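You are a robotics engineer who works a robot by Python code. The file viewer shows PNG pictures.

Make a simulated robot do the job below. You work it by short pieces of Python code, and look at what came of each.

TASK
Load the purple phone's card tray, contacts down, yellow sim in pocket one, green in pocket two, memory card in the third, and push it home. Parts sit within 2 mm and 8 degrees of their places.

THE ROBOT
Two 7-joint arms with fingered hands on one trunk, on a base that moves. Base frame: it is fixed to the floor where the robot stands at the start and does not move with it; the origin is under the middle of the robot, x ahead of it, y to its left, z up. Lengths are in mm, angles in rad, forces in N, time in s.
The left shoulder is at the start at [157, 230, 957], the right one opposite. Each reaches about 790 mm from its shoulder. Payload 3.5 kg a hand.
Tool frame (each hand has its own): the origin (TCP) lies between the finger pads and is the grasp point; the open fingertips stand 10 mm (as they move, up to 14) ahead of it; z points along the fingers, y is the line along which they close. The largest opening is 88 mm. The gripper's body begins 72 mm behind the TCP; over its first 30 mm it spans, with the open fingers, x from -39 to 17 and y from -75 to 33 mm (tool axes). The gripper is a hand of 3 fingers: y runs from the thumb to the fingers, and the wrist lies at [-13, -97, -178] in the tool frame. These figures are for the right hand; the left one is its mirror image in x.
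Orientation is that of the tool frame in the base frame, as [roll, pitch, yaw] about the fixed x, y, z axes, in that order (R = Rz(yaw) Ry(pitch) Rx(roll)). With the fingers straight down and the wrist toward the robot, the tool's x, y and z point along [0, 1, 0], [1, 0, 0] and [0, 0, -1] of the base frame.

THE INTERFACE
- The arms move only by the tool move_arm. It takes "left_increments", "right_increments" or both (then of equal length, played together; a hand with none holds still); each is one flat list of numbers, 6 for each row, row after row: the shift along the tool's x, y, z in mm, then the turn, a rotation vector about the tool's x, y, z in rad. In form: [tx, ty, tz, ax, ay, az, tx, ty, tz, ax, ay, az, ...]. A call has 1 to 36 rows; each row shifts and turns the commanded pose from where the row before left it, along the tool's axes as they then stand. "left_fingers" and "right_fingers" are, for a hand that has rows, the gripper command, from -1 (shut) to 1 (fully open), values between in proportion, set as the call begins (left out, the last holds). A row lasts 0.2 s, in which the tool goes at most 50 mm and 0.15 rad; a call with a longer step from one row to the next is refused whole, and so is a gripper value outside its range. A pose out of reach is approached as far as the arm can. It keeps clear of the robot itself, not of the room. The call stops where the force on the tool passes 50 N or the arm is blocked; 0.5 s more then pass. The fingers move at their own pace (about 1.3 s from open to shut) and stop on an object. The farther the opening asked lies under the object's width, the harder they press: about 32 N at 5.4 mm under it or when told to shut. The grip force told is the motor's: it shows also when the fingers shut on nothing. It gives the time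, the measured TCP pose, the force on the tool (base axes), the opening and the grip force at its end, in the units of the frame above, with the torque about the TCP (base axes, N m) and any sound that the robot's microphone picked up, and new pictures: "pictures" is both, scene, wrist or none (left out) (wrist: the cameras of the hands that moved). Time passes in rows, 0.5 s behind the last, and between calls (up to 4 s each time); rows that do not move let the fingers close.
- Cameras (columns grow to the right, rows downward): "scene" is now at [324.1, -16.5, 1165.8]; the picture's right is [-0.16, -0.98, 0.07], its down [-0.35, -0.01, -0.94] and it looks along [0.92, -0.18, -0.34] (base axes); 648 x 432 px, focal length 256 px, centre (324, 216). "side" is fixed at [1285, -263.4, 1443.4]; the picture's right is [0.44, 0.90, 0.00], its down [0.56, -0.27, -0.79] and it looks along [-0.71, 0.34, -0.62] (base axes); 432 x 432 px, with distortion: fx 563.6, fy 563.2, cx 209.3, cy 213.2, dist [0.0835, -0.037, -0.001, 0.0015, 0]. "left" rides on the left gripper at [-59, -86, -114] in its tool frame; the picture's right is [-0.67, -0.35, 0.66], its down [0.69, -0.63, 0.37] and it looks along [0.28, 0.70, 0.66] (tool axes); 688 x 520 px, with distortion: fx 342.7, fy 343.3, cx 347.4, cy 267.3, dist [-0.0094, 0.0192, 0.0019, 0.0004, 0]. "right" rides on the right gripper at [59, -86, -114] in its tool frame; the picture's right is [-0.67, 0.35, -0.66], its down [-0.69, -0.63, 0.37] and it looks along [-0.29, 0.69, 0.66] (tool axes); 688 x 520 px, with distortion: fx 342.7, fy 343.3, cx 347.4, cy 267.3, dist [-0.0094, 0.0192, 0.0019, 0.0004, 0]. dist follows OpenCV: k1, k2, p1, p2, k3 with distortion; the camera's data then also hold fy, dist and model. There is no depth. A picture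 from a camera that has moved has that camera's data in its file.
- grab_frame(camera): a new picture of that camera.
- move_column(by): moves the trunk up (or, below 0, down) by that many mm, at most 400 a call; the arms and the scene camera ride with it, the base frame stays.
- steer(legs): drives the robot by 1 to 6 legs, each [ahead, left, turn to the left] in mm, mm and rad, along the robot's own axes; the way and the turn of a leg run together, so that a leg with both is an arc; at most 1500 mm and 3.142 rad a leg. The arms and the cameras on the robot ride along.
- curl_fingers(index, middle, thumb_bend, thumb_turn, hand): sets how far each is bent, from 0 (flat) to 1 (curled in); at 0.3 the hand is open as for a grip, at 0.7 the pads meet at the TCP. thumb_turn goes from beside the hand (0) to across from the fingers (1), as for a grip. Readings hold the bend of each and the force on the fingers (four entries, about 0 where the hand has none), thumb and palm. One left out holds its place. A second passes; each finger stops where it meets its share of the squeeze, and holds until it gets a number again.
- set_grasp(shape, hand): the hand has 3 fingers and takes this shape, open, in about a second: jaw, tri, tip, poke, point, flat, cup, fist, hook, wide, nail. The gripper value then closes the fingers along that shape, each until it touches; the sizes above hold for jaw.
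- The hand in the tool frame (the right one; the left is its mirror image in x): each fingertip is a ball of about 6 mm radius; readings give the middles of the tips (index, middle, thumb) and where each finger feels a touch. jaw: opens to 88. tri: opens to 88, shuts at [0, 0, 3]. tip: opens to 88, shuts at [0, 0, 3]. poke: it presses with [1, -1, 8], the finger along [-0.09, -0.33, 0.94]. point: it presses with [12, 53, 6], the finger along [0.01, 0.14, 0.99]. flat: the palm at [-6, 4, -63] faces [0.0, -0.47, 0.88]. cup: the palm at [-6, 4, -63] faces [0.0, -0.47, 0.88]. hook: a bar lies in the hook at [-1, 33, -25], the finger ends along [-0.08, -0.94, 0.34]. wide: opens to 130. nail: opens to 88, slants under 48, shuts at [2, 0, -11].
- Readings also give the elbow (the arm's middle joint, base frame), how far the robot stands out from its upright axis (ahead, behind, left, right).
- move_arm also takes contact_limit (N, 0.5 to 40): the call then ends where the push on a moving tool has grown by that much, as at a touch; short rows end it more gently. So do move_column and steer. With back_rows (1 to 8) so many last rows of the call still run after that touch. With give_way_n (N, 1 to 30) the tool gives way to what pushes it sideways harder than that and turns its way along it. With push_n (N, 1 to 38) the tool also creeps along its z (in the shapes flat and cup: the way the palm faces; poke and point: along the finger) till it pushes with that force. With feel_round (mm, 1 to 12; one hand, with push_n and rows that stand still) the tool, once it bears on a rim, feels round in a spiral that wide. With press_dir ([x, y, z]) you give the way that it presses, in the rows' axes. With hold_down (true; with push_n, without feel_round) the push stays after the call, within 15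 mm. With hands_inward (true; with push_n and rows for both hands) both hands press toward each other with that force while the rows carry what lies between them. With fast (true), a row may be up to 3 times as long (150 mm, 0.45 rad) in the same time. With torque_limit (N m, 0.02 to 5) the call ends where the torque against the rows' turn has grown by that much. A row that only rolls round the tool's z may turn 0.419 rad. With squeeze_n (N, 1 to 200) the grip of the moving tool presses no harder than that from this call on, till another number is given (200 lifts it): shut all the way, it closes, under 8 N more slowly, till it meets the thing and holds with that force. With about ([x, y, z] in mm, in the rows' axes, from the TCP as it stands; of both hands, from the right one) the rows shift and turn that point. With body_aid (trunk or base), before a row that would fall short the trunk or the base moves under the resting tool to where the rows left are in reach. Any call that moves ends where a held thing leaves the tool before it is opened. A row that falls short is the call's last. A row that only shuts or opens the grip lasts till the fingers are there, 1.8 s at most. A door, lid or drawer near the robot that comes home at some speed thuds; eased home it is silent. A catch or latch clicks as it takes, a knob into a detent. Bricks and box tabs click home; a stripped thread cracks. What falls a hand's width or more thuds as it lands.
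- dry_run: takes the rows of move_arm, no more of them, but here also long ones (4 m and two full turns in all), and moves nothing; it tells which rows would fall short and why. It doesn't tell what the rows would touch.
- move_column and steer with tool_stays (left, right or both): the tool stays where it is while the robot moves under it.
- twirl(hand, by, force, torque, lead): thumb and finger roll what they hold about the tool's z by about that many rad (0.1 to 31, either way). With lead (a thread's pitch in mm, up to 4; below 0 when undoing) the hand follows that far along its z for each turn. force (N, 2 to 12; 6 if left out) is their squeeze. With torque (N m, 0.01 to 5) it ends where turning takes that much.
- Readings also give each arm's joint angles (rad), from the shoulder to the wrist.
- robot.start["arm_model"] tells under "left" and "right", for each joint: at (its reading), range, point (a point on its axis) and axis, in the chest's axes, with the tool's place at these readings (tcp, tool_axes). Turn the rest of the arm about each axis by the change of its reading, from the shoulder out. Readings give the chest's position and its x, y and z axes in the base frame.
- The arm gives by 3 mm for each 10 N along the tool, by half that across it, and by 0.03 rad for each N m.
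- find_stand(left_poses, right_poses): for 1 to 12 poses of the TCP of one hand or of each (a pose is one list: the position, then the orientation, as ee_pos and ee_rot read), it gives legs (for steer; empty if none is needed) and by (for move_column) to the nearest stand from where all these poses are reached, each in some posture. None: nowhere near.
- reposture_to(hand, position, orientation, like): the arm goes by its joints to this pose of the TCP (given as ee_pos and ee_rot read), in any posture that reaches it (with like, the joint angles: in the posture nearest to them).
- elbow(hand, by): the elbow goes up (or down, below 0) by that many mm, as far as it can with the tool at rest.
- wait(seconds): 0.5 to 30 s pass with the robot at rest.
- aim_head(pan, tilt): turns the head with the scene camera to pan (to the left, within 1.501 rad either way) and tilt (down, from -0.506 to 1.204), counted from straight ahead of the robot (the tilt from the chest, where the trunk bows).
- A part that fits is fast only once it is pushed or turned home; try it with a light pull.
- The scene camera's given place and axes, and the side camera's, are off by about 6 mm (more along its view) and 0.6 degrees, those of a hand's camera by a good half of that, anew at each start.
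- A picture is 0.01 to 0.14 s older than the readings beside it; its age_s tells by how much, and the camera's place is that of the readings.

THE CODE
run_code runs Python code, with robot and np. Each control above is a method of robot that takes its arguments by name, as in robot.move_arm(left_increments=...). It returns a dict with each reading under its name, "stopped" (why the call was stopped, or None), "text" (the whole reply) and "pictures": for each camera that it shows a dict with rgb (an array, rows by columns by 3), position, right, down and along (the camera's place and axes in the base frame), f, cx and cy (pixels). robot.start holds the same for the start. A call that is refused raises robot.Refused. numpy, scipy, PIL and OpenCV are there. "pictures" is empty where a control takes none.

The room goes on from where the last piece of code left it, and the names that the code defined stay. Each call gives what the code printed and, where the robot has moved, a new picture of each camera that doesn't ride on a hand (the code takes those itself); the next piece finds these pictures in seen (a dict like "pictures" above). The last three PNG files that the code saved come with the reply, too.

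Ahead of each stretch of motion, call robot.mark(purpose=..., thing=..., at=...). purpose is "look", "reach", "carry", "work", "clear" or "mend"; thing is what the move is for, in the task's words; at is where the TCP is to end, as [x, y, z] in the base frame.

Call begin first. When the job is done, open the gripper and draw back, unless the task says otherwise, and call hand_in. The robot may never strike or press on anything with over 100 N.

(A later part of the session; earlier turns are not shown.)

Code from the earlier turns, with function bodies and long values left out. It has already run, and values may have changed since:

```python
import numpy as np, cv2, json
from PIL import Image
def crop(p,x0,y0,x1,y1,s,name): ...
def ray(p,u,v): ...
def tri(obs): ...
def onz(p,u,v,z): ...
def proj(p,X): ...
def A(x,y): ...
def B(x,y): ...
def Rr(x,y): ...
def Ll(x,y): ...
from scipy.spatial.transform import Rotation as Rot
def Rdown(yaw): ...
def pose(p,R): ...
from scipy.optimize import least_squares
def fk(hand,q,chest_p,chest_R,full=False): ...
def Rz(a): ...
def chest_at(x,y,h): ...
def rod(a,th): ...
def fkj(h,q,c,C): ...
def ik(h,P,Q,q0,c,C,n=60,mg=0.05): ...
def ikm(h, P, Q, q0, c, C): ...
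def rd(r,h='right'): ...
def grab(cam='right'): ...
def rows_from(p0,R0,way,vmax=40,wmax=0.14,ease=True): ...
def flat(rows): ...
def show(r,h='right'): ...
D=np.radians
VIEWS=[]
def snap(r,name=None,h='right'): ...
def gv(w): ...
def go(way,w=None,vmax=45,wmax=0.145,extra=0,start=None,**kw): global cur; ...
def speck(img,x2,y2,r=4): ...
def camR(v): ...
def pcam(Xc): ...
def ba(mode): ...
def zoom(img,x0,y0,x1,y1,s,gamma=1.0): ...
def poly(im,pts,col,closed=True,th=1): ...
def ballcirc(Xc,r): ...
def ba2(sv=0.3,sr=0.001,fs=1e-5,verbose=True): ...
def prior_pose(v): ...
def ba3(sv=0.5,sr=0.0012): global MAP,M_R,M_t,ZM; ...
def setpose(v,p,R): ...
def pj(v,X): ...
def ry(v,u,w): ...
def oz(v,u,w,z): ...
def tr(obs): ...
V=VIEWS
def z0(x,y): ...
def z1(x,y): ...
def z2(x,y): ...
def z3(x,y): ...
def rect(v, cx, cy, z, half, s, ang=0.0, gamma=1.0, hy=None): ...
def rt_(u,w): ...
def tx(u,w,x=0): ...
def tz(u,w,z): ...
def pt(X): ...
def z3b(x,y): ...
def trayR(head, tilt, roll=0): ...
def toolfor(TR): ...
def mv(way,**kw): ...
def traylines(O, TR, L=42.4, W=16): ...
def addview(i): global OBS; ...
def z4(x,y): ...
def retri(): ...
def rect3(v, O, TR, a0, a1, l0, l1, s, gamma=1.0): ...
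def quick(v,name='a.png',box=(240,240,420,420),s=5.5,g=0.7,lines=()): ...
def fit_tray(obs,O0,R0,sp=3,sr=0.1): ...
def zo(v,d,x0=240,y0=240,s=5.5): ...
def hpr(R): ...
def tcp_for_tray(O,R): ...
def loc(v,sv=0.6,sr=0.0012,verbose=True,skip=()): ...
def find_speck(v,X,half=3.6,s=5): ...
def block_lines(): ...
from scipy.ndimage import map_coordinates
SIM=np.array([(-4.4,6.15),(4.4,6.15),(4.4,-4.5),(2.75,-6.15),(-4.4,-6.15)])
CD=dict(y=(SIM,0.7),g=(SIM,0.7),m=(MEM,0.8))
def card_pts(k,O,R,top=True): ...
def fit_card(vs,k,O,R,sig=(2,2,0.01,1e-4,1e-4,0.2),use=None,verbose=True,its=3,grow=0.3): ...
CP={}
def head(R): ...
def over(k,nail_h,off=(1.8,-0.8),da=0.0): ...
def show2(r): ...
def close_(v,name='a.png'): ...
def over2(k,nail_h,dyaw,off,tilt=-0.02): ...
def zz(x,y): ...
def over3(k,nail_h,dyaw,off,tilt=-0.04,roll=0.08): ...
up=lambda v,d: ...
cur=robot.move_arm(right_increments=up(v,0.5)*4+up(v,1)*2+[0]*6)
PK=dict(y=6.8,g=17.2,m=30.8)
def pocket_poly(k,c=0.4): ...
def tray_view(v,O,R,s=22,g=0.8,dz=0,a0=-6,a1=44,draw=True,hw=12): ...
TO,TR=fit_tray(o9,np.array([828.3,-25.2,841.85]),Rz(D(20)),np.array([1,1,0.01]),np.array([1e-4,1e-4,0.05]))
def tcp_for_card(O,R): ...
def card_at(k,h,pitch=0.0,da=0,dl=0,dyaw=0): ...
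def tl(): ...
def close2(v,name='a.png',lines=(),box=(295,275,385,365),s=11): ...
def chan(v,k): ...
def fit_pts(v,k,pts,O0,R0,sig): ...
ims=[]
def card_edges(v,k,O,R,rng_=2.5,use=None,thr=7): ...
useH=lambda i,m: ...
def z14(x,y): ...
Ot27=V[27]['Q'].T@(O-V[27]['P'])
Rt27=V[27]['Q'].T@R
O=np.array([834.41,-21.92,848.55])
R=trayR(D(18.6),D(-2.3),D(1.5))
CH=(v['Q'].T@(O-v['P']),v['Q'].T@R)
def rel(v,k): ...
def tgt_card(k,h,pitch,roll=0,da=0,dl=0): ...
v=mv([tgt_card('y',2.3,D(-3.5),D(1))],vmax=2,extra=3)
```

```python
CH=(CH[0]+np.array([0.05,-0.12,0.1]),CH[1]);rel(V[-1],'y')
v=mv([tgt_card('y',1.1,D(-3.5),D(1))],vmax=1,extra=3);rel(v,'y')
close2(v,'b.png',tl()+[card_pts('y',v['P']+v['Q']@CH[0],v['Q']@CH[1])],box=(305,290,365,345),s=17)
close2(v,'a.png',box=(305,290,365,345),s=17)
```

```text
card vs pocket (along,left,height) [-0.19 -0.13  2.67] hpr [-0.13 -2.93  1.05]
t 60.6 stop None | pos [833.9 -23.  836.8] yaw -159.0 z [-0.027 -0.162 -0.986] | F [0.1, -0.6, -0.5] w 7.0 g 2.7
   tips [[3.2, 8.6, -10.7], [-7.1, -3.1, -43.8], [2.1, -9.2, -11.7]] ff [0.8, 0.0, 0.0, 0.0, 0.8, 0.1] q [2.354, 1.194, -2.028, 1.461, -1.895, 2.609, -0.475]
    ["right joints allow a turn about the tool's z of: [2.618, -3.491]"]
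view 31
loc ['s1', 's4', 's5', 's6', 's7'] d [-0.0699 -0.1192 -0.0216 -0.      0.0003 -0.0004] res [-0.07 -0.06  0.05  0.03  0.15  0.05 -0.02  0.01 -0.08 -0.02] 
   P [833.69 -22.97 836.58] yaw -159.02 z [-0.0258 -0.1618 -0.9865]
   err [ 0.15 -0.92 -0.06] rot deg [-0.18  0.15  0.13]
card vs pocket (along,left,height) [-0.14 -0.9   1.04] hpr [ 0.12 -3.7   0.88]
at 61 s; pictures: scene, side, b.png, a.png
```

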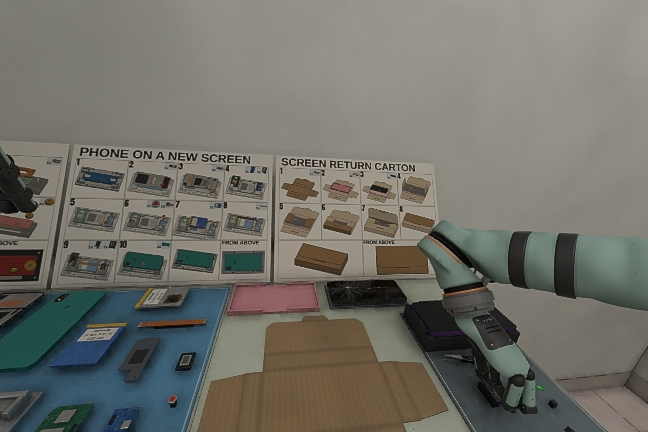

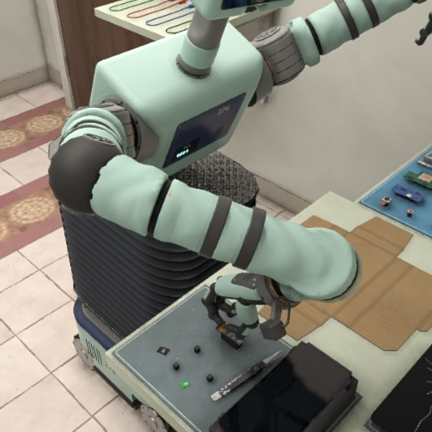

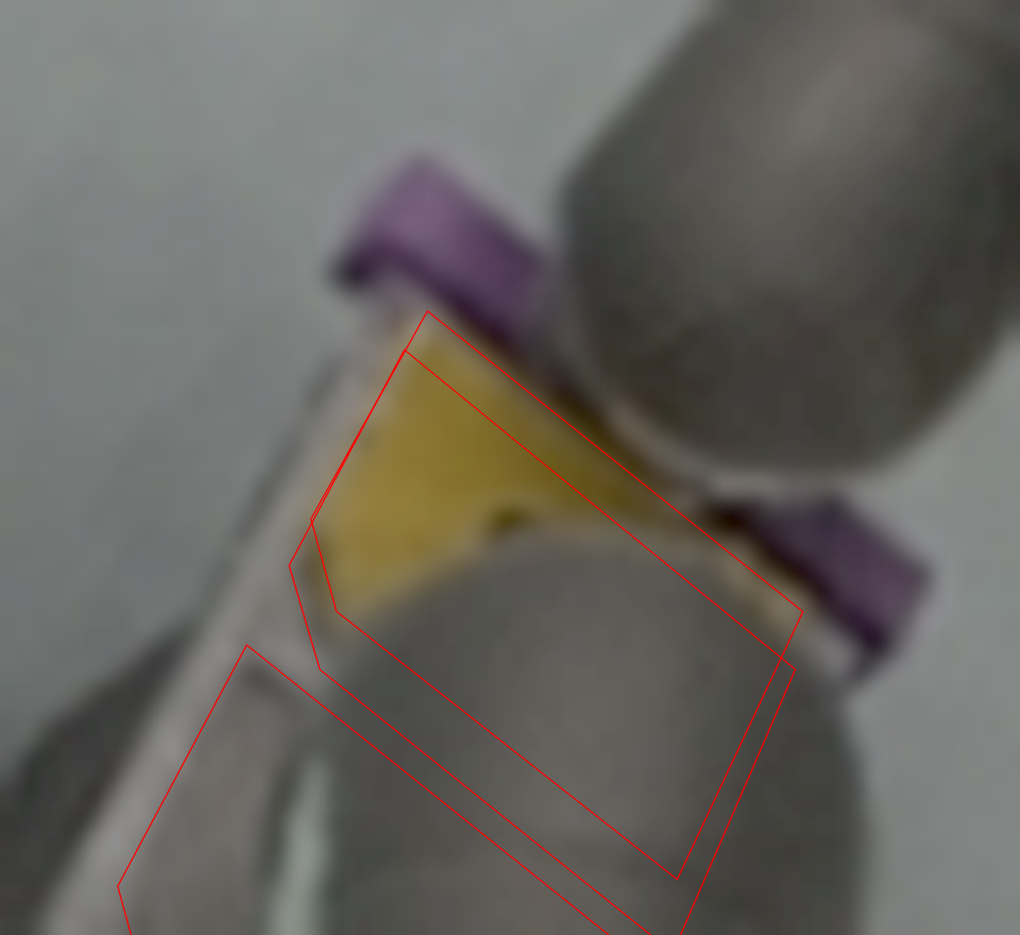

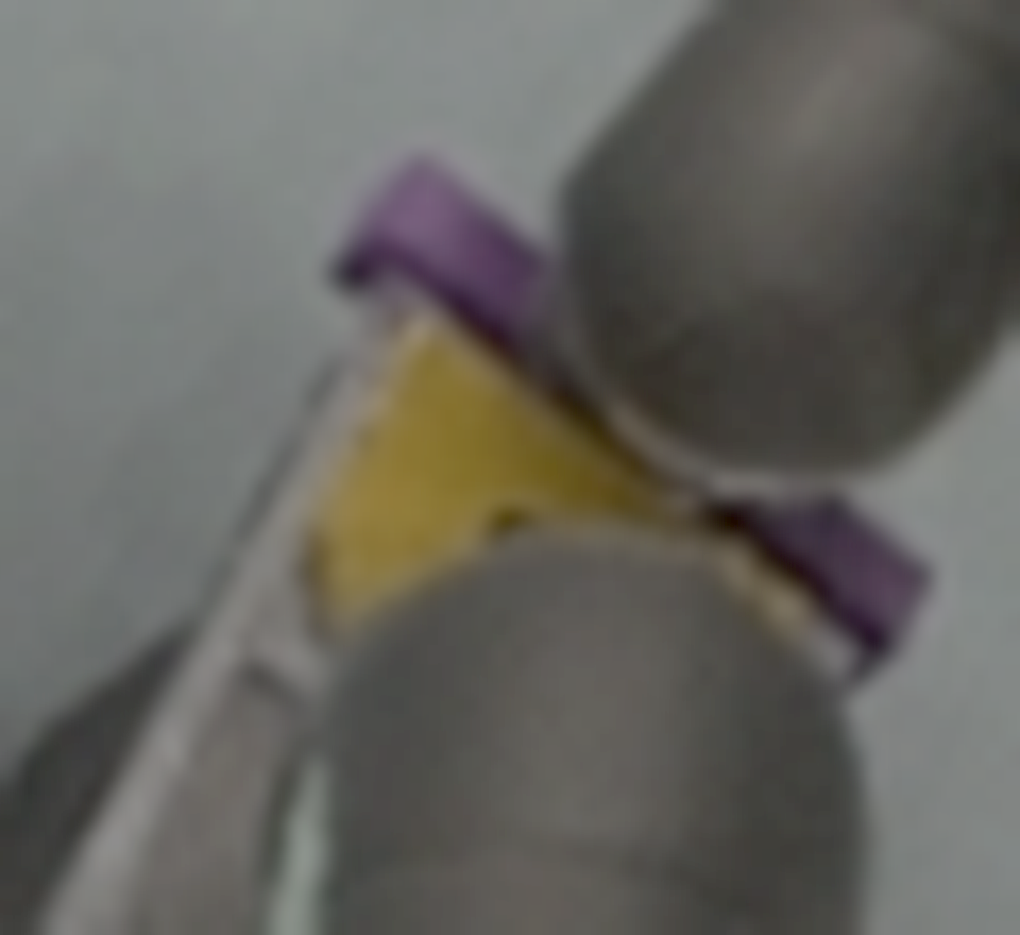

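```python
def nudge(d,extra=2,**kw):
    global cur
    v=VIEWS[-1];cur=robot.move_arm(right_increments=[float(x) for x in v['Q'].T@np.array(d)]+[0,0,0]+[0]*6*extra,**kw)
    v=snap(cur);p0=VIEWS[-2]['P'];loc(v,verbose=False);print('asked',np.round(d,2),'got',(v['P']-p0).round(2),'F',cur.get('right_mean force'),'ff',cur['right_finger forces'],[o[0] for o in v['ob']],cur['stopped']);return v
def servo(k,h,tol=0.18,n=3,gain=0.8,goal=(0,0)):
    for it in range(n):
        e=rel(VIEWS[-1],k)-[goal[0],goal[1],h]
        if np.abs(e[:2]).max()<tol and abs(e[2])<0.3: return True
        nudge(-gain*TR@e)
    rel(VIEWS[-1],k)
servo('y',1.1)
v=V[-1];close2(v,'b.png',tl()+[card_pts('y',v['P']+v['Q']@CH[0],v['Q']@CH[1])],box=(305,290,365,345),s=17)
```

```text
card vs pocket (along,left,height) [-0.14 -0.9   1.04] hpr [ 0.12 -3.7   0.88]
view 32
asked [-0.14  0.72  0.05] got [ 0.16  1.28 -0.36] F [0.05, 0.48, -0.18] ff [0.9, 0.1, 0.0, 0.0, 0.8, 0.0] ['s1', 's4', 's5', 's6', 's7'] None
card vs pocket (along,left,height) [0.44 0.25 0.68] hpr [ 0.13 -3.66  0.91]
view 33
asked [-0.27 -0.31  0.34] got [-0.81 -0.08  0.73] F [-0.08, 0.4, -0.1] ff [0.9, 0.1, 0.0, 0.0, 0.8, 0.0] ['s1', 's4', 's5', 's6', 's7'] None
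card vs pocket (along,left,height) [-0.34  0.45  1.4 ] hpr [ 0.14 -3.73  0.94]
view 34
asked [ 0.38 -0.24 -0.24] got [ 0.52 -0.88 -0.59] F [0.59, -0.02, -0.03] ff [0.8, 0.0, 0.0, 0.0, 0.9, 0.0] ['s1', 's4', 's5', 's6', 's7'] None
card vs pocket (along,left,height) [-0.15 -0.55  0.81] hpr [ 0.14 -3.7   0.88]
at 63 s; pictures: scene, side, b.png
```

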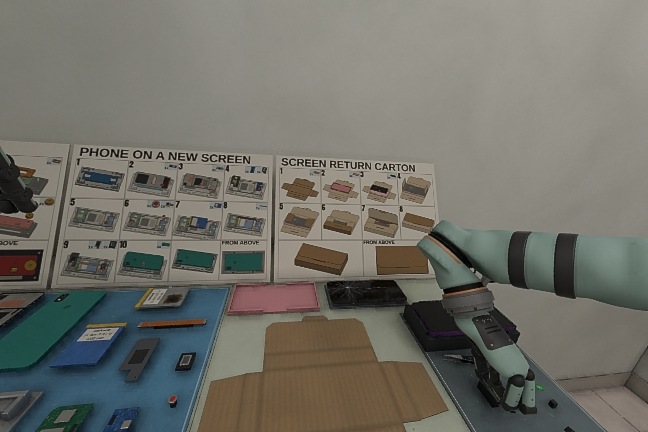

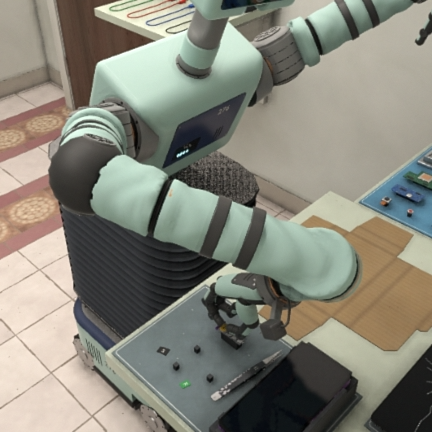

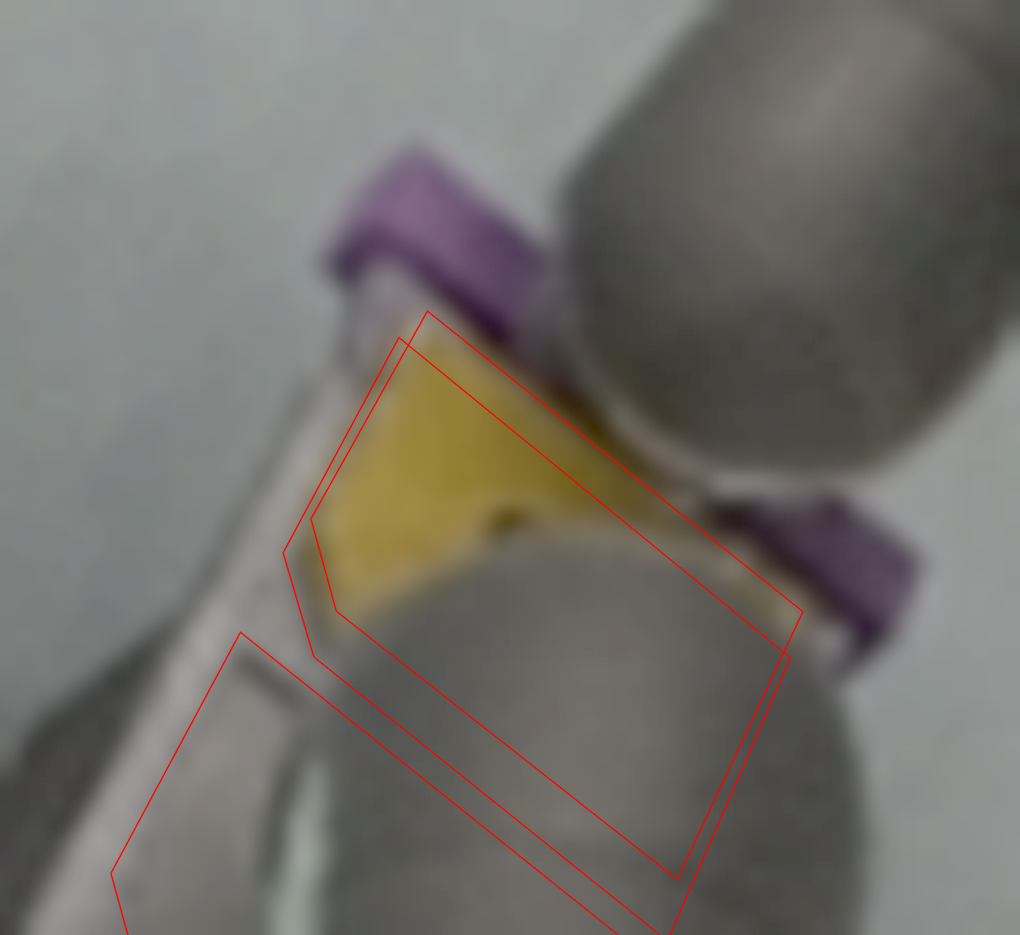

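```python
v=nudge(TR@np.array([0.0,0.26,0.1]),extra=3);e=rel(v,'y')
print(cur['right_joint angles'])
```

```text
view 35
asked [-0.09  0.24  0.1 ] got [-0.45  0.89 -0.4 ] F [0.05, 0.45, 0.76] ff [1.7, 0.1, 0.1, 0.0, 2.5, 0.1] ['s1', 's4', 's5', 's6', 's7'] None
card vs pocket (along,left,height) [-0.27  0.43  0.41] hpr [ 0.13 -3.72  0.89]
[2.349, 1.192, -2.023, 1.461, -1.892, 2.606, -0.469]
at 64 s; pictures: scene, side
```

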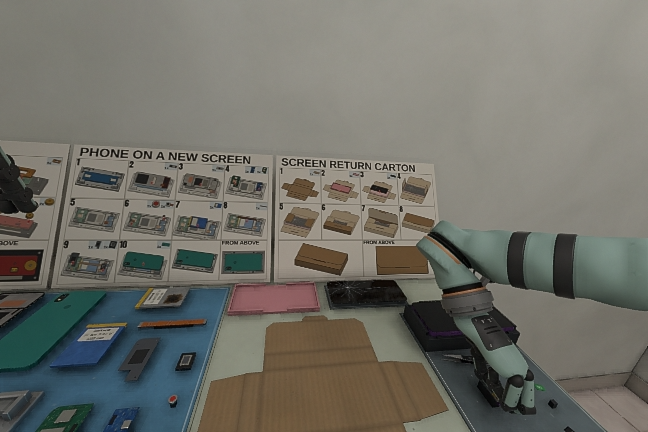

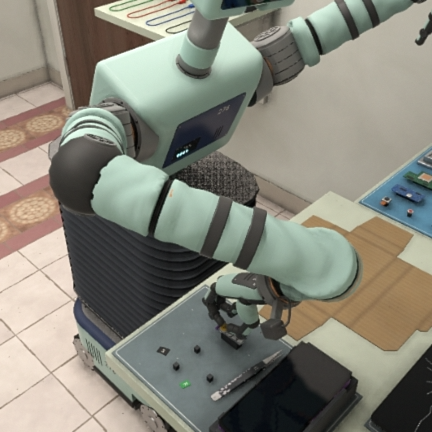

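```python
show2(cur);v=V[-1]
close2(v,'b.png',tl()+[card_pts('y',v['P']+v['Q']@CH[0],v['Q']@CH[1])],box=(305,290,365,345),s=17)
close2(v,'a.png',box=(285,285,375,385),s=10)
close2(v,'r.png',tl(),box=(285,285,375,385),s=10)
```

```text
t 63.6 stop None | pos [833.2 -22.3 836.7] yaw -159.0 z [-0.027 -0.162 -0.986] | F [-0.6, -0.2, 1.7] w 7.0 g 2.0
   tips [[3.2, 8.6, -10.7], [-7.1, -3.1, -43.8], [2.1, -9.2, -11.7]] ff [1.7, 0.1, 0.1, 0.0, 2.5, 0.1] q [2.349, 1.192, -2.023, 1.461, -1.892, 2.606, -0.469]
    ["right joints allow a turn about the tool's z of: [2.618, -3.491]"]
   touch [[-1.5, 5.2, -5.7], None, [-2.5, -4.6, -5.7]] meanF [0.05, 0.45, 0.76] bend [0.74, 0.96, 0.5, 1.0]
at 64 s; pictures: b.png, a.png, r.png
```

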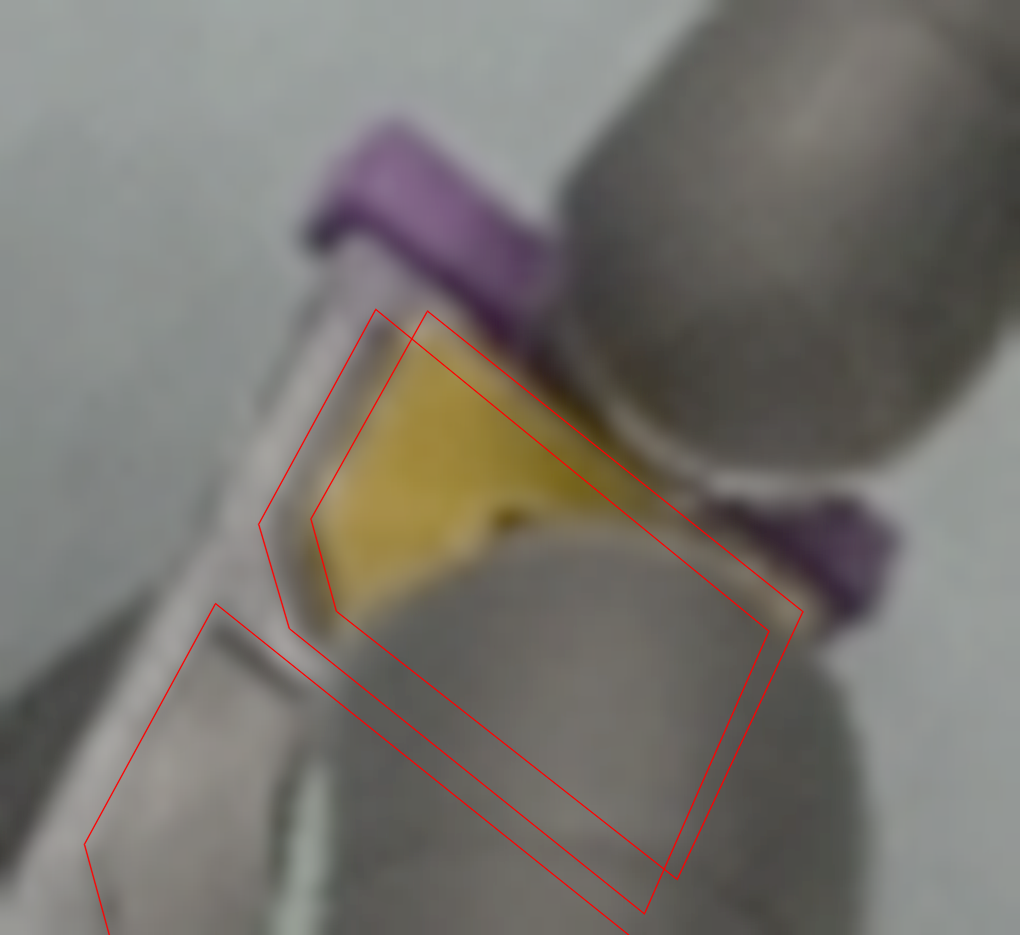

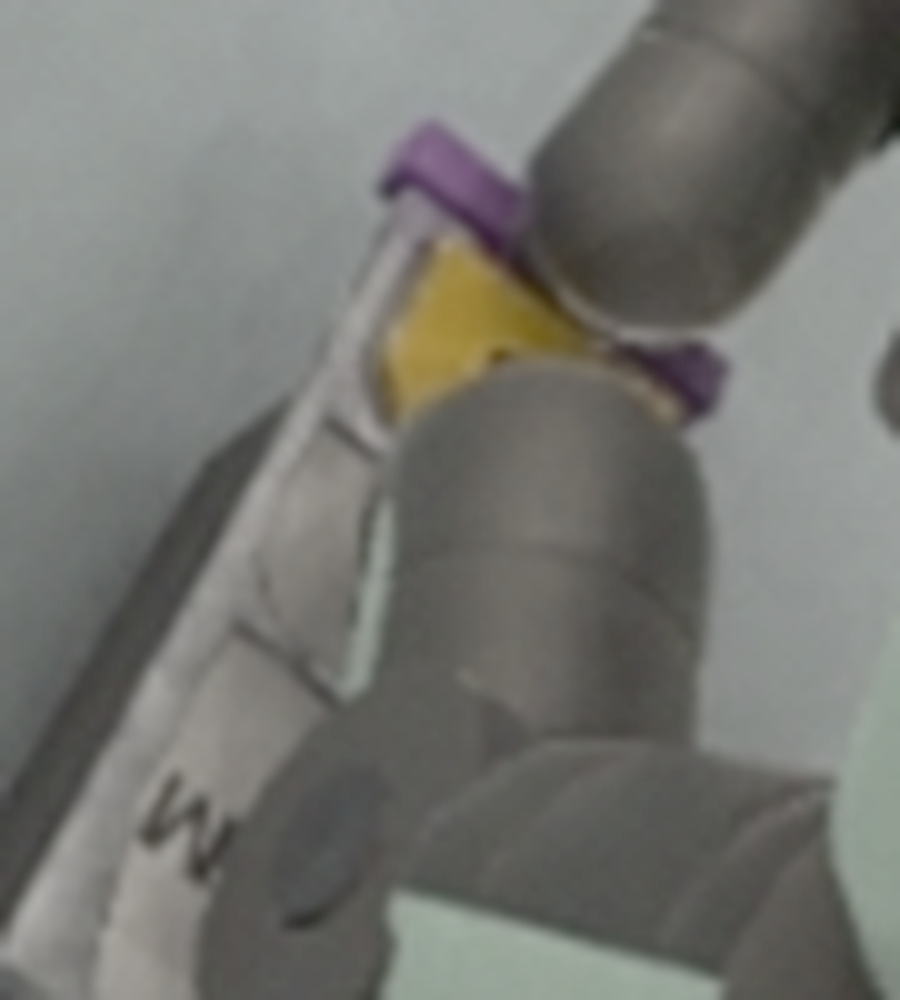

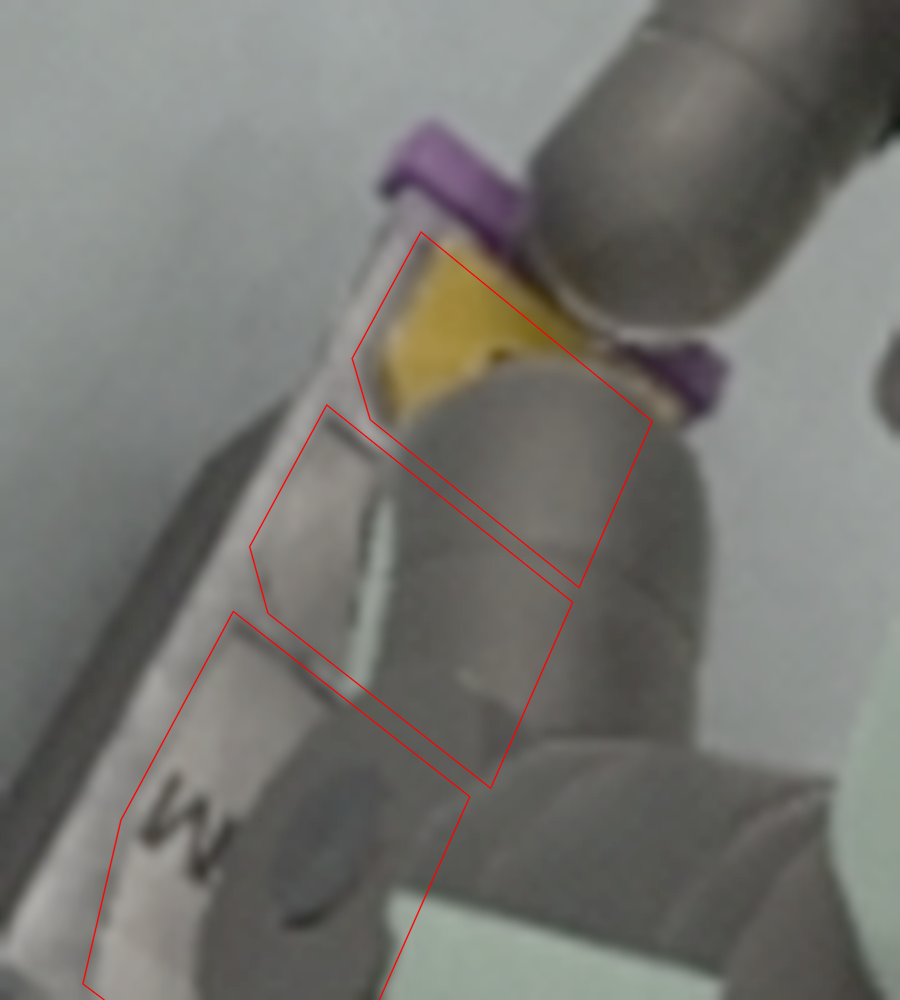

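```python
robot.mark(purpose="clear",thing="yellow sim",at=[833,-22,850])
cur=robot.move_arm(right_increments=[0]*6*2,right_fingers=gv(8.5));show2(cur)
v=snap(cur);loc(v)
close2(v,'a.png',box=(305,290,365,345),s=17)
close2(v,'r.png',tl(),box=(285,285,375,385),s=10)
```

```text
t 64.3 stop None | pos [833.4 -22.3 836.5] yaw -159.0 z [-0.027 -0.162 -0.986] | F [0.2, -0.1, 1.2] w 8.0 g 0.0
   tips [[3.2, 8.6, -10.7], [-7.1, -3.1, -43.8], [2.4, -8.8, -13.0]] ff [0.3, 0.0, 0.0, 0.0, 0.4, 0.1] q [2.349, 1.192, -2.023, 1.461, -1.892, 2.606, -0.469]
    ["right joints allow a turn about the tool's z of: [2.618, -3.491]"]
   touch [None, None, [-1.9, -6.0, -6.3]] meanF [0.19, -0.03, 1.11] bend [0.74, 0.96, 0.5, 1.0]
view 36
loc ['s1', 's4', 's5', 's6', 's7'] d [ 0.0756  0.6856 -0.0297  0.0002 -0.0002  0.0007] res [ 0.02 -0.03  0.06  0.03 -0.01  0.06 -0.    0.   -0.06 -0.03] 
   P [833.29 -21.74 835.86] yaw -158.99 z [-0.026  -0.1618 -0.9865]
at 64 s; pictures: scene, side, a.png, r.png
```

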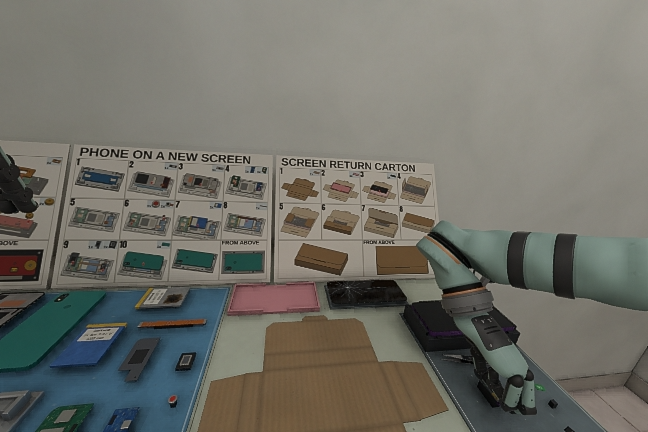

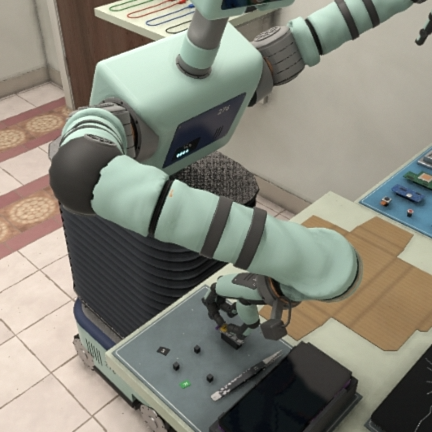

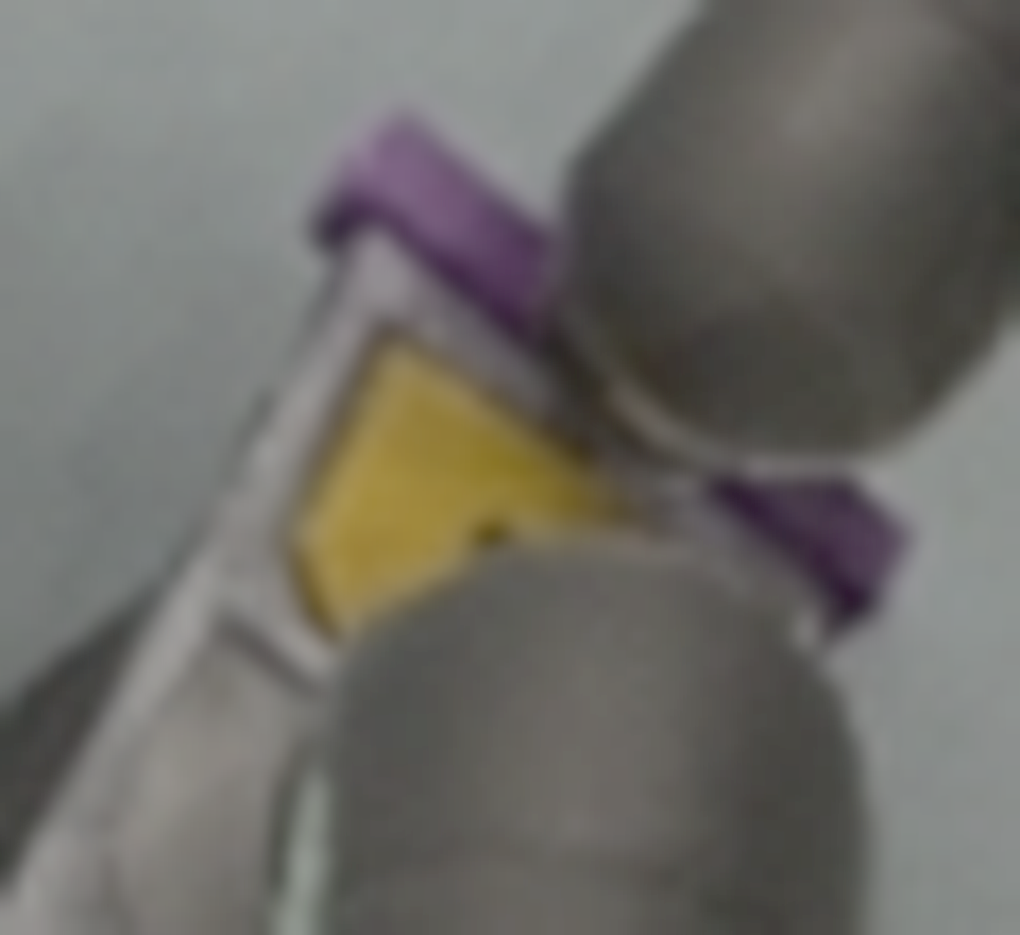

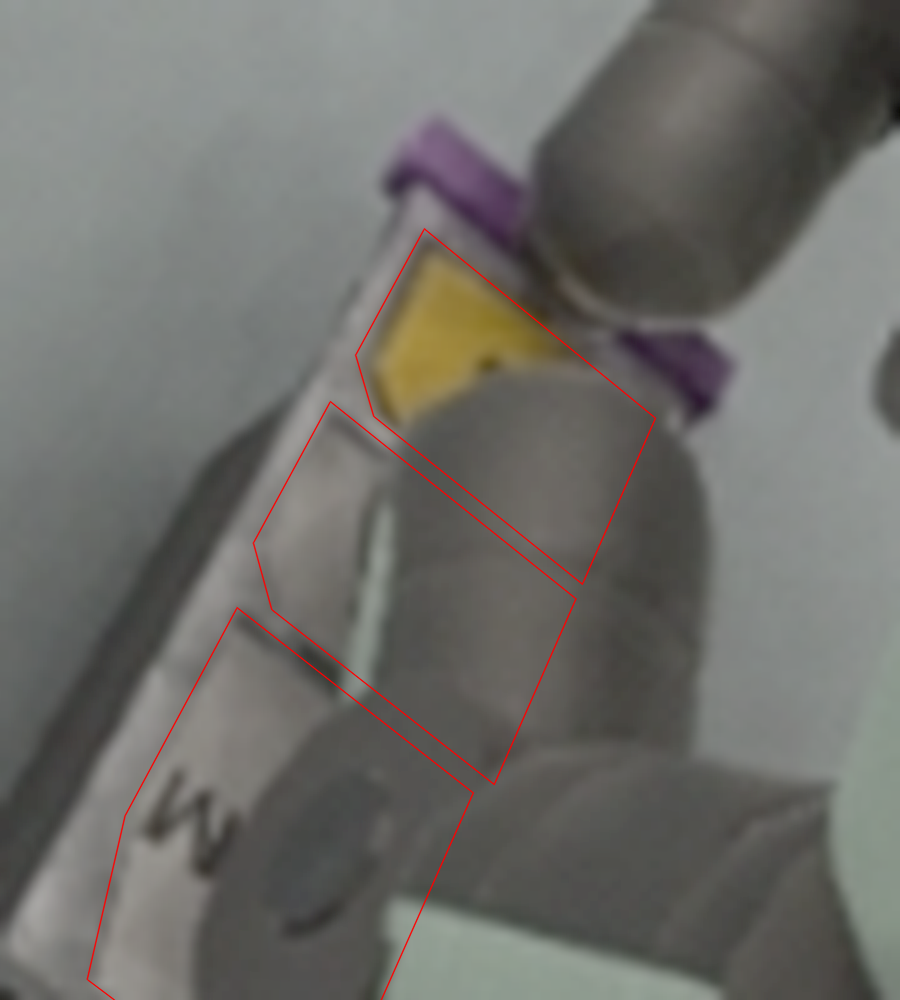

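```python
v=V[-1];OFF=(-0.4,0.2)
CP['g']=(np.array([879.28,-103.1,ZM+0.72]),Rz(D(1.86)))
tgt=over3('g',7,90,OFF,tilt=-0.01,roll=0.13)
w1=(v['P']+[0,0,3],v['Q'],1.5);w2=(v['P']+[0,0,16],v['Q'],7)
w3=(np.r_[v['P'][:2]*0.25+tgt[0][:2]*0.75,846],Rz(D(22))@tgt[1])
way=[w1,w2,w3,tgt]
print(robot.dry_run(right_increments=flat(rows_from(v['P'],v['Q'],way+[over3('g',-1,90,OFF,tilt=-0.01,roll=0.13)],45,0.145)))['text'])
v=mv([w1,w2]);close2(v,'b.png',tl(),box=(270,300,360,400),s=10)
close2(v,'a.png',box=(270,300,360,400),s=10)
```

```text
every row is in reach
right fingertips at the last pose, as now bent (base frame): [[877.0, -93.0, 829.0], [892.0, -106.0, 860.0], [879.0, -112.0, 831.0]]
t 65.6 stop None | pos [832.9 -21.5 850.5] yaw -159.1 z [-0.027 -0.161 -0.987] | F [0.0, -0.3, 0.2] w 8.6 g 0.0
   tips [[3.3, 9.9, -11.4], [-6.9, -3.8, -39.4], [1.9, -11.6, -12.3]] ff [0.1, 0.0, 0.0, 0.0, 0.0, 0.0] q [2.403, 1.187, -2.066, 1.447, -1.904, 2.651, -0.524]
    ["right joints allow a turn about the tool's z of: [2.618, -3.316]"]
view 37
loc ['s1', 's4', 's5', 's6', 's7'] d [ 0.4833 -0.9704  0.3188 -0.0005 -0.      0.0002] res [-0.02 -0.02  0.03  0.   -0.01  0.04  0.04  0.04 -0.05 -0.07] 
   P [833.76 -22.42 850.85] yaw -159.07 z [-0.0261 -0.1602 -0.9867]
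   err [ 0.48 -0.68 -1.01] rot deg [ 0.09 -0.01 -0.08]
at 66 s; pictures: scene, side, b.png, a.png
```

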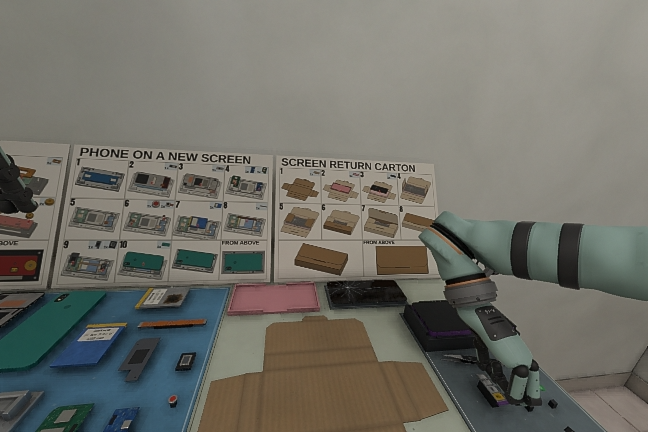

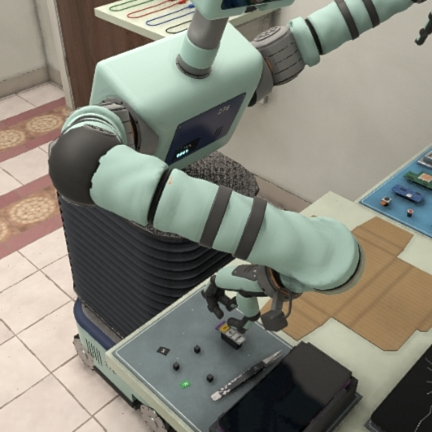

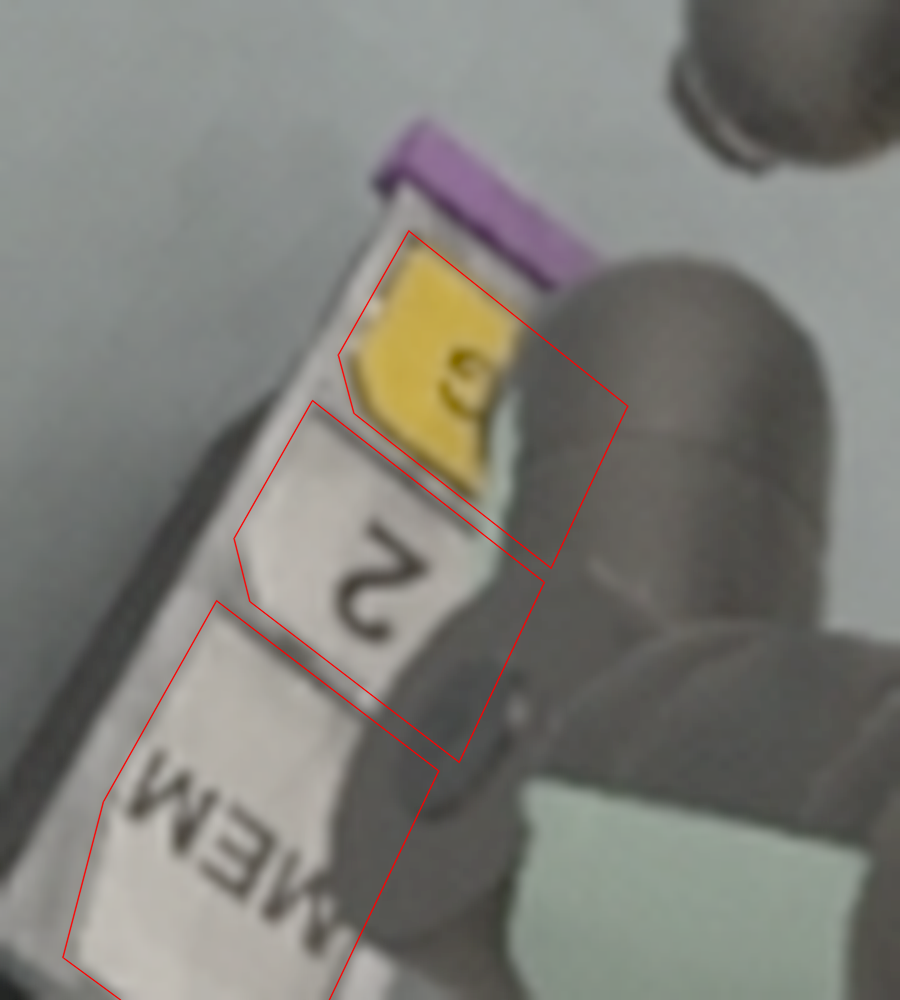

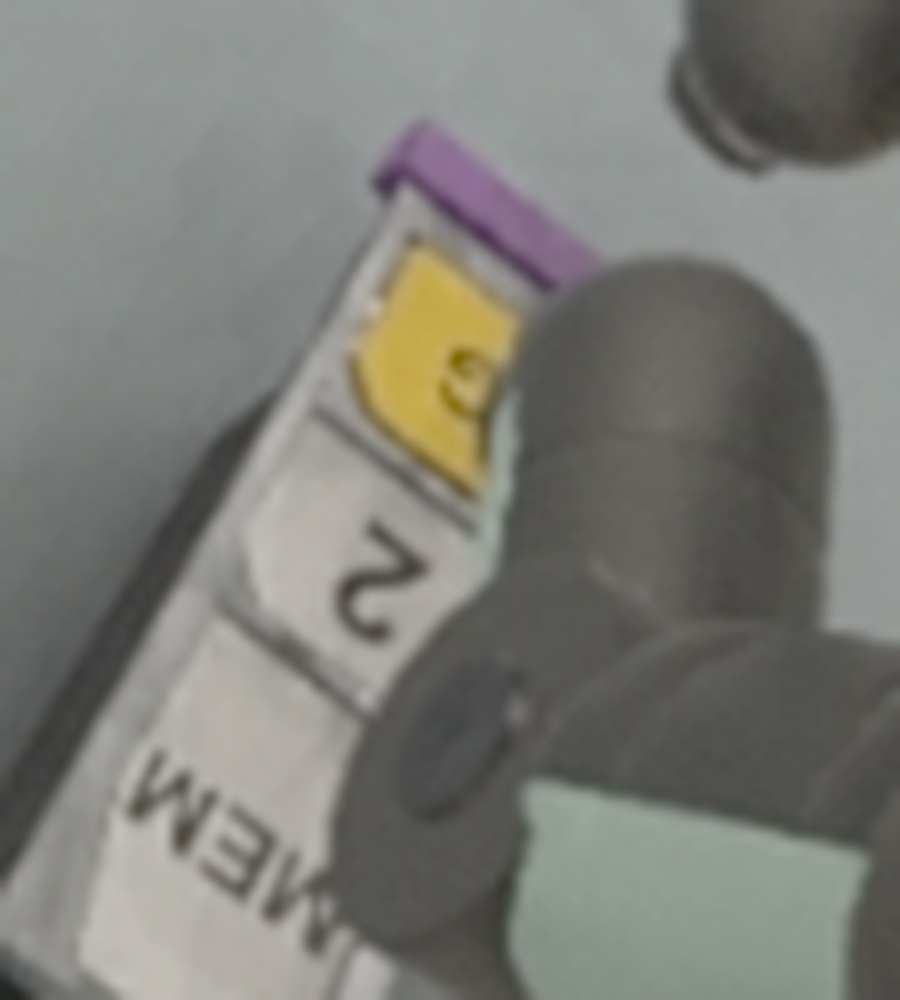

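```python
robot.mark(purpose="reach",thing="green sim",at=[float(x) for x in over3('g',0,90,OFF,tilt=-0.01,roll=0.13)[0]])
v=mv([w3,over3('g',6,90,OFF,tilt=-0.01,roll=0.13)],w=12.5,extra=4);close2(v,'a.png')
Image.fromarray(v['rgb']).resize((1376,1040),Image.BICUBIC).save('r.png')
O,R=fit_card([v],'g',*CP['g'],use=lambda i,m:m[1]>0 or (i==4),grow=0.05);print('card in tool',v['Q'].T@(O-v['P']))
```

```text
t 69.7 stop None | pos [ 878.8 -101.4  825.5] yaw 91.8 z [-0.131  0.006 -0.991] | F [0.5, 0.0, 0.5] w 11.5 g 0.0
   tips [[2.0, 12.9, -10.6], [-7.6, -3.9, -38.3], [2.1, -13.6, -12.2]] ff [0.1, 0.0, 0.0, 0.1, 0.0, 0.1] q [1.855, 1.761, -1.506, 1.477, -1.121, 1.604, 1.438]
    ["right joints allow a turn about the tool's z of: [0.873, -5.061]"]
view 38
loc ['s1', 's3', 's4', 's5', 's6', 's7'] d [-0.2162 -0.3771 -0.6587 -0.0002 -0.0004  0.0001] res [-0.02 -0.04  0.07  0.04 -0.04  0.01 -0.08 -0.01  0.09  0.   -0.03 -0.  ] 
   P [ 878.97 -102.08  824.67] yaw 91.88 z [-0.1309  0.0047 -0.9914]
   err [0.73 1.21 0.05] rot deg [-0.05  0.06  0.06]
g O [ 879.18 -103.13  824.25] hpr [1.49 0.   0.  ] n 55 rms 0.15 grow -0.02
card in tool [-0.22699711 -1.0590233   0.38684314]
at 70 s; pictures: scene, side, a.png, r.png
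```

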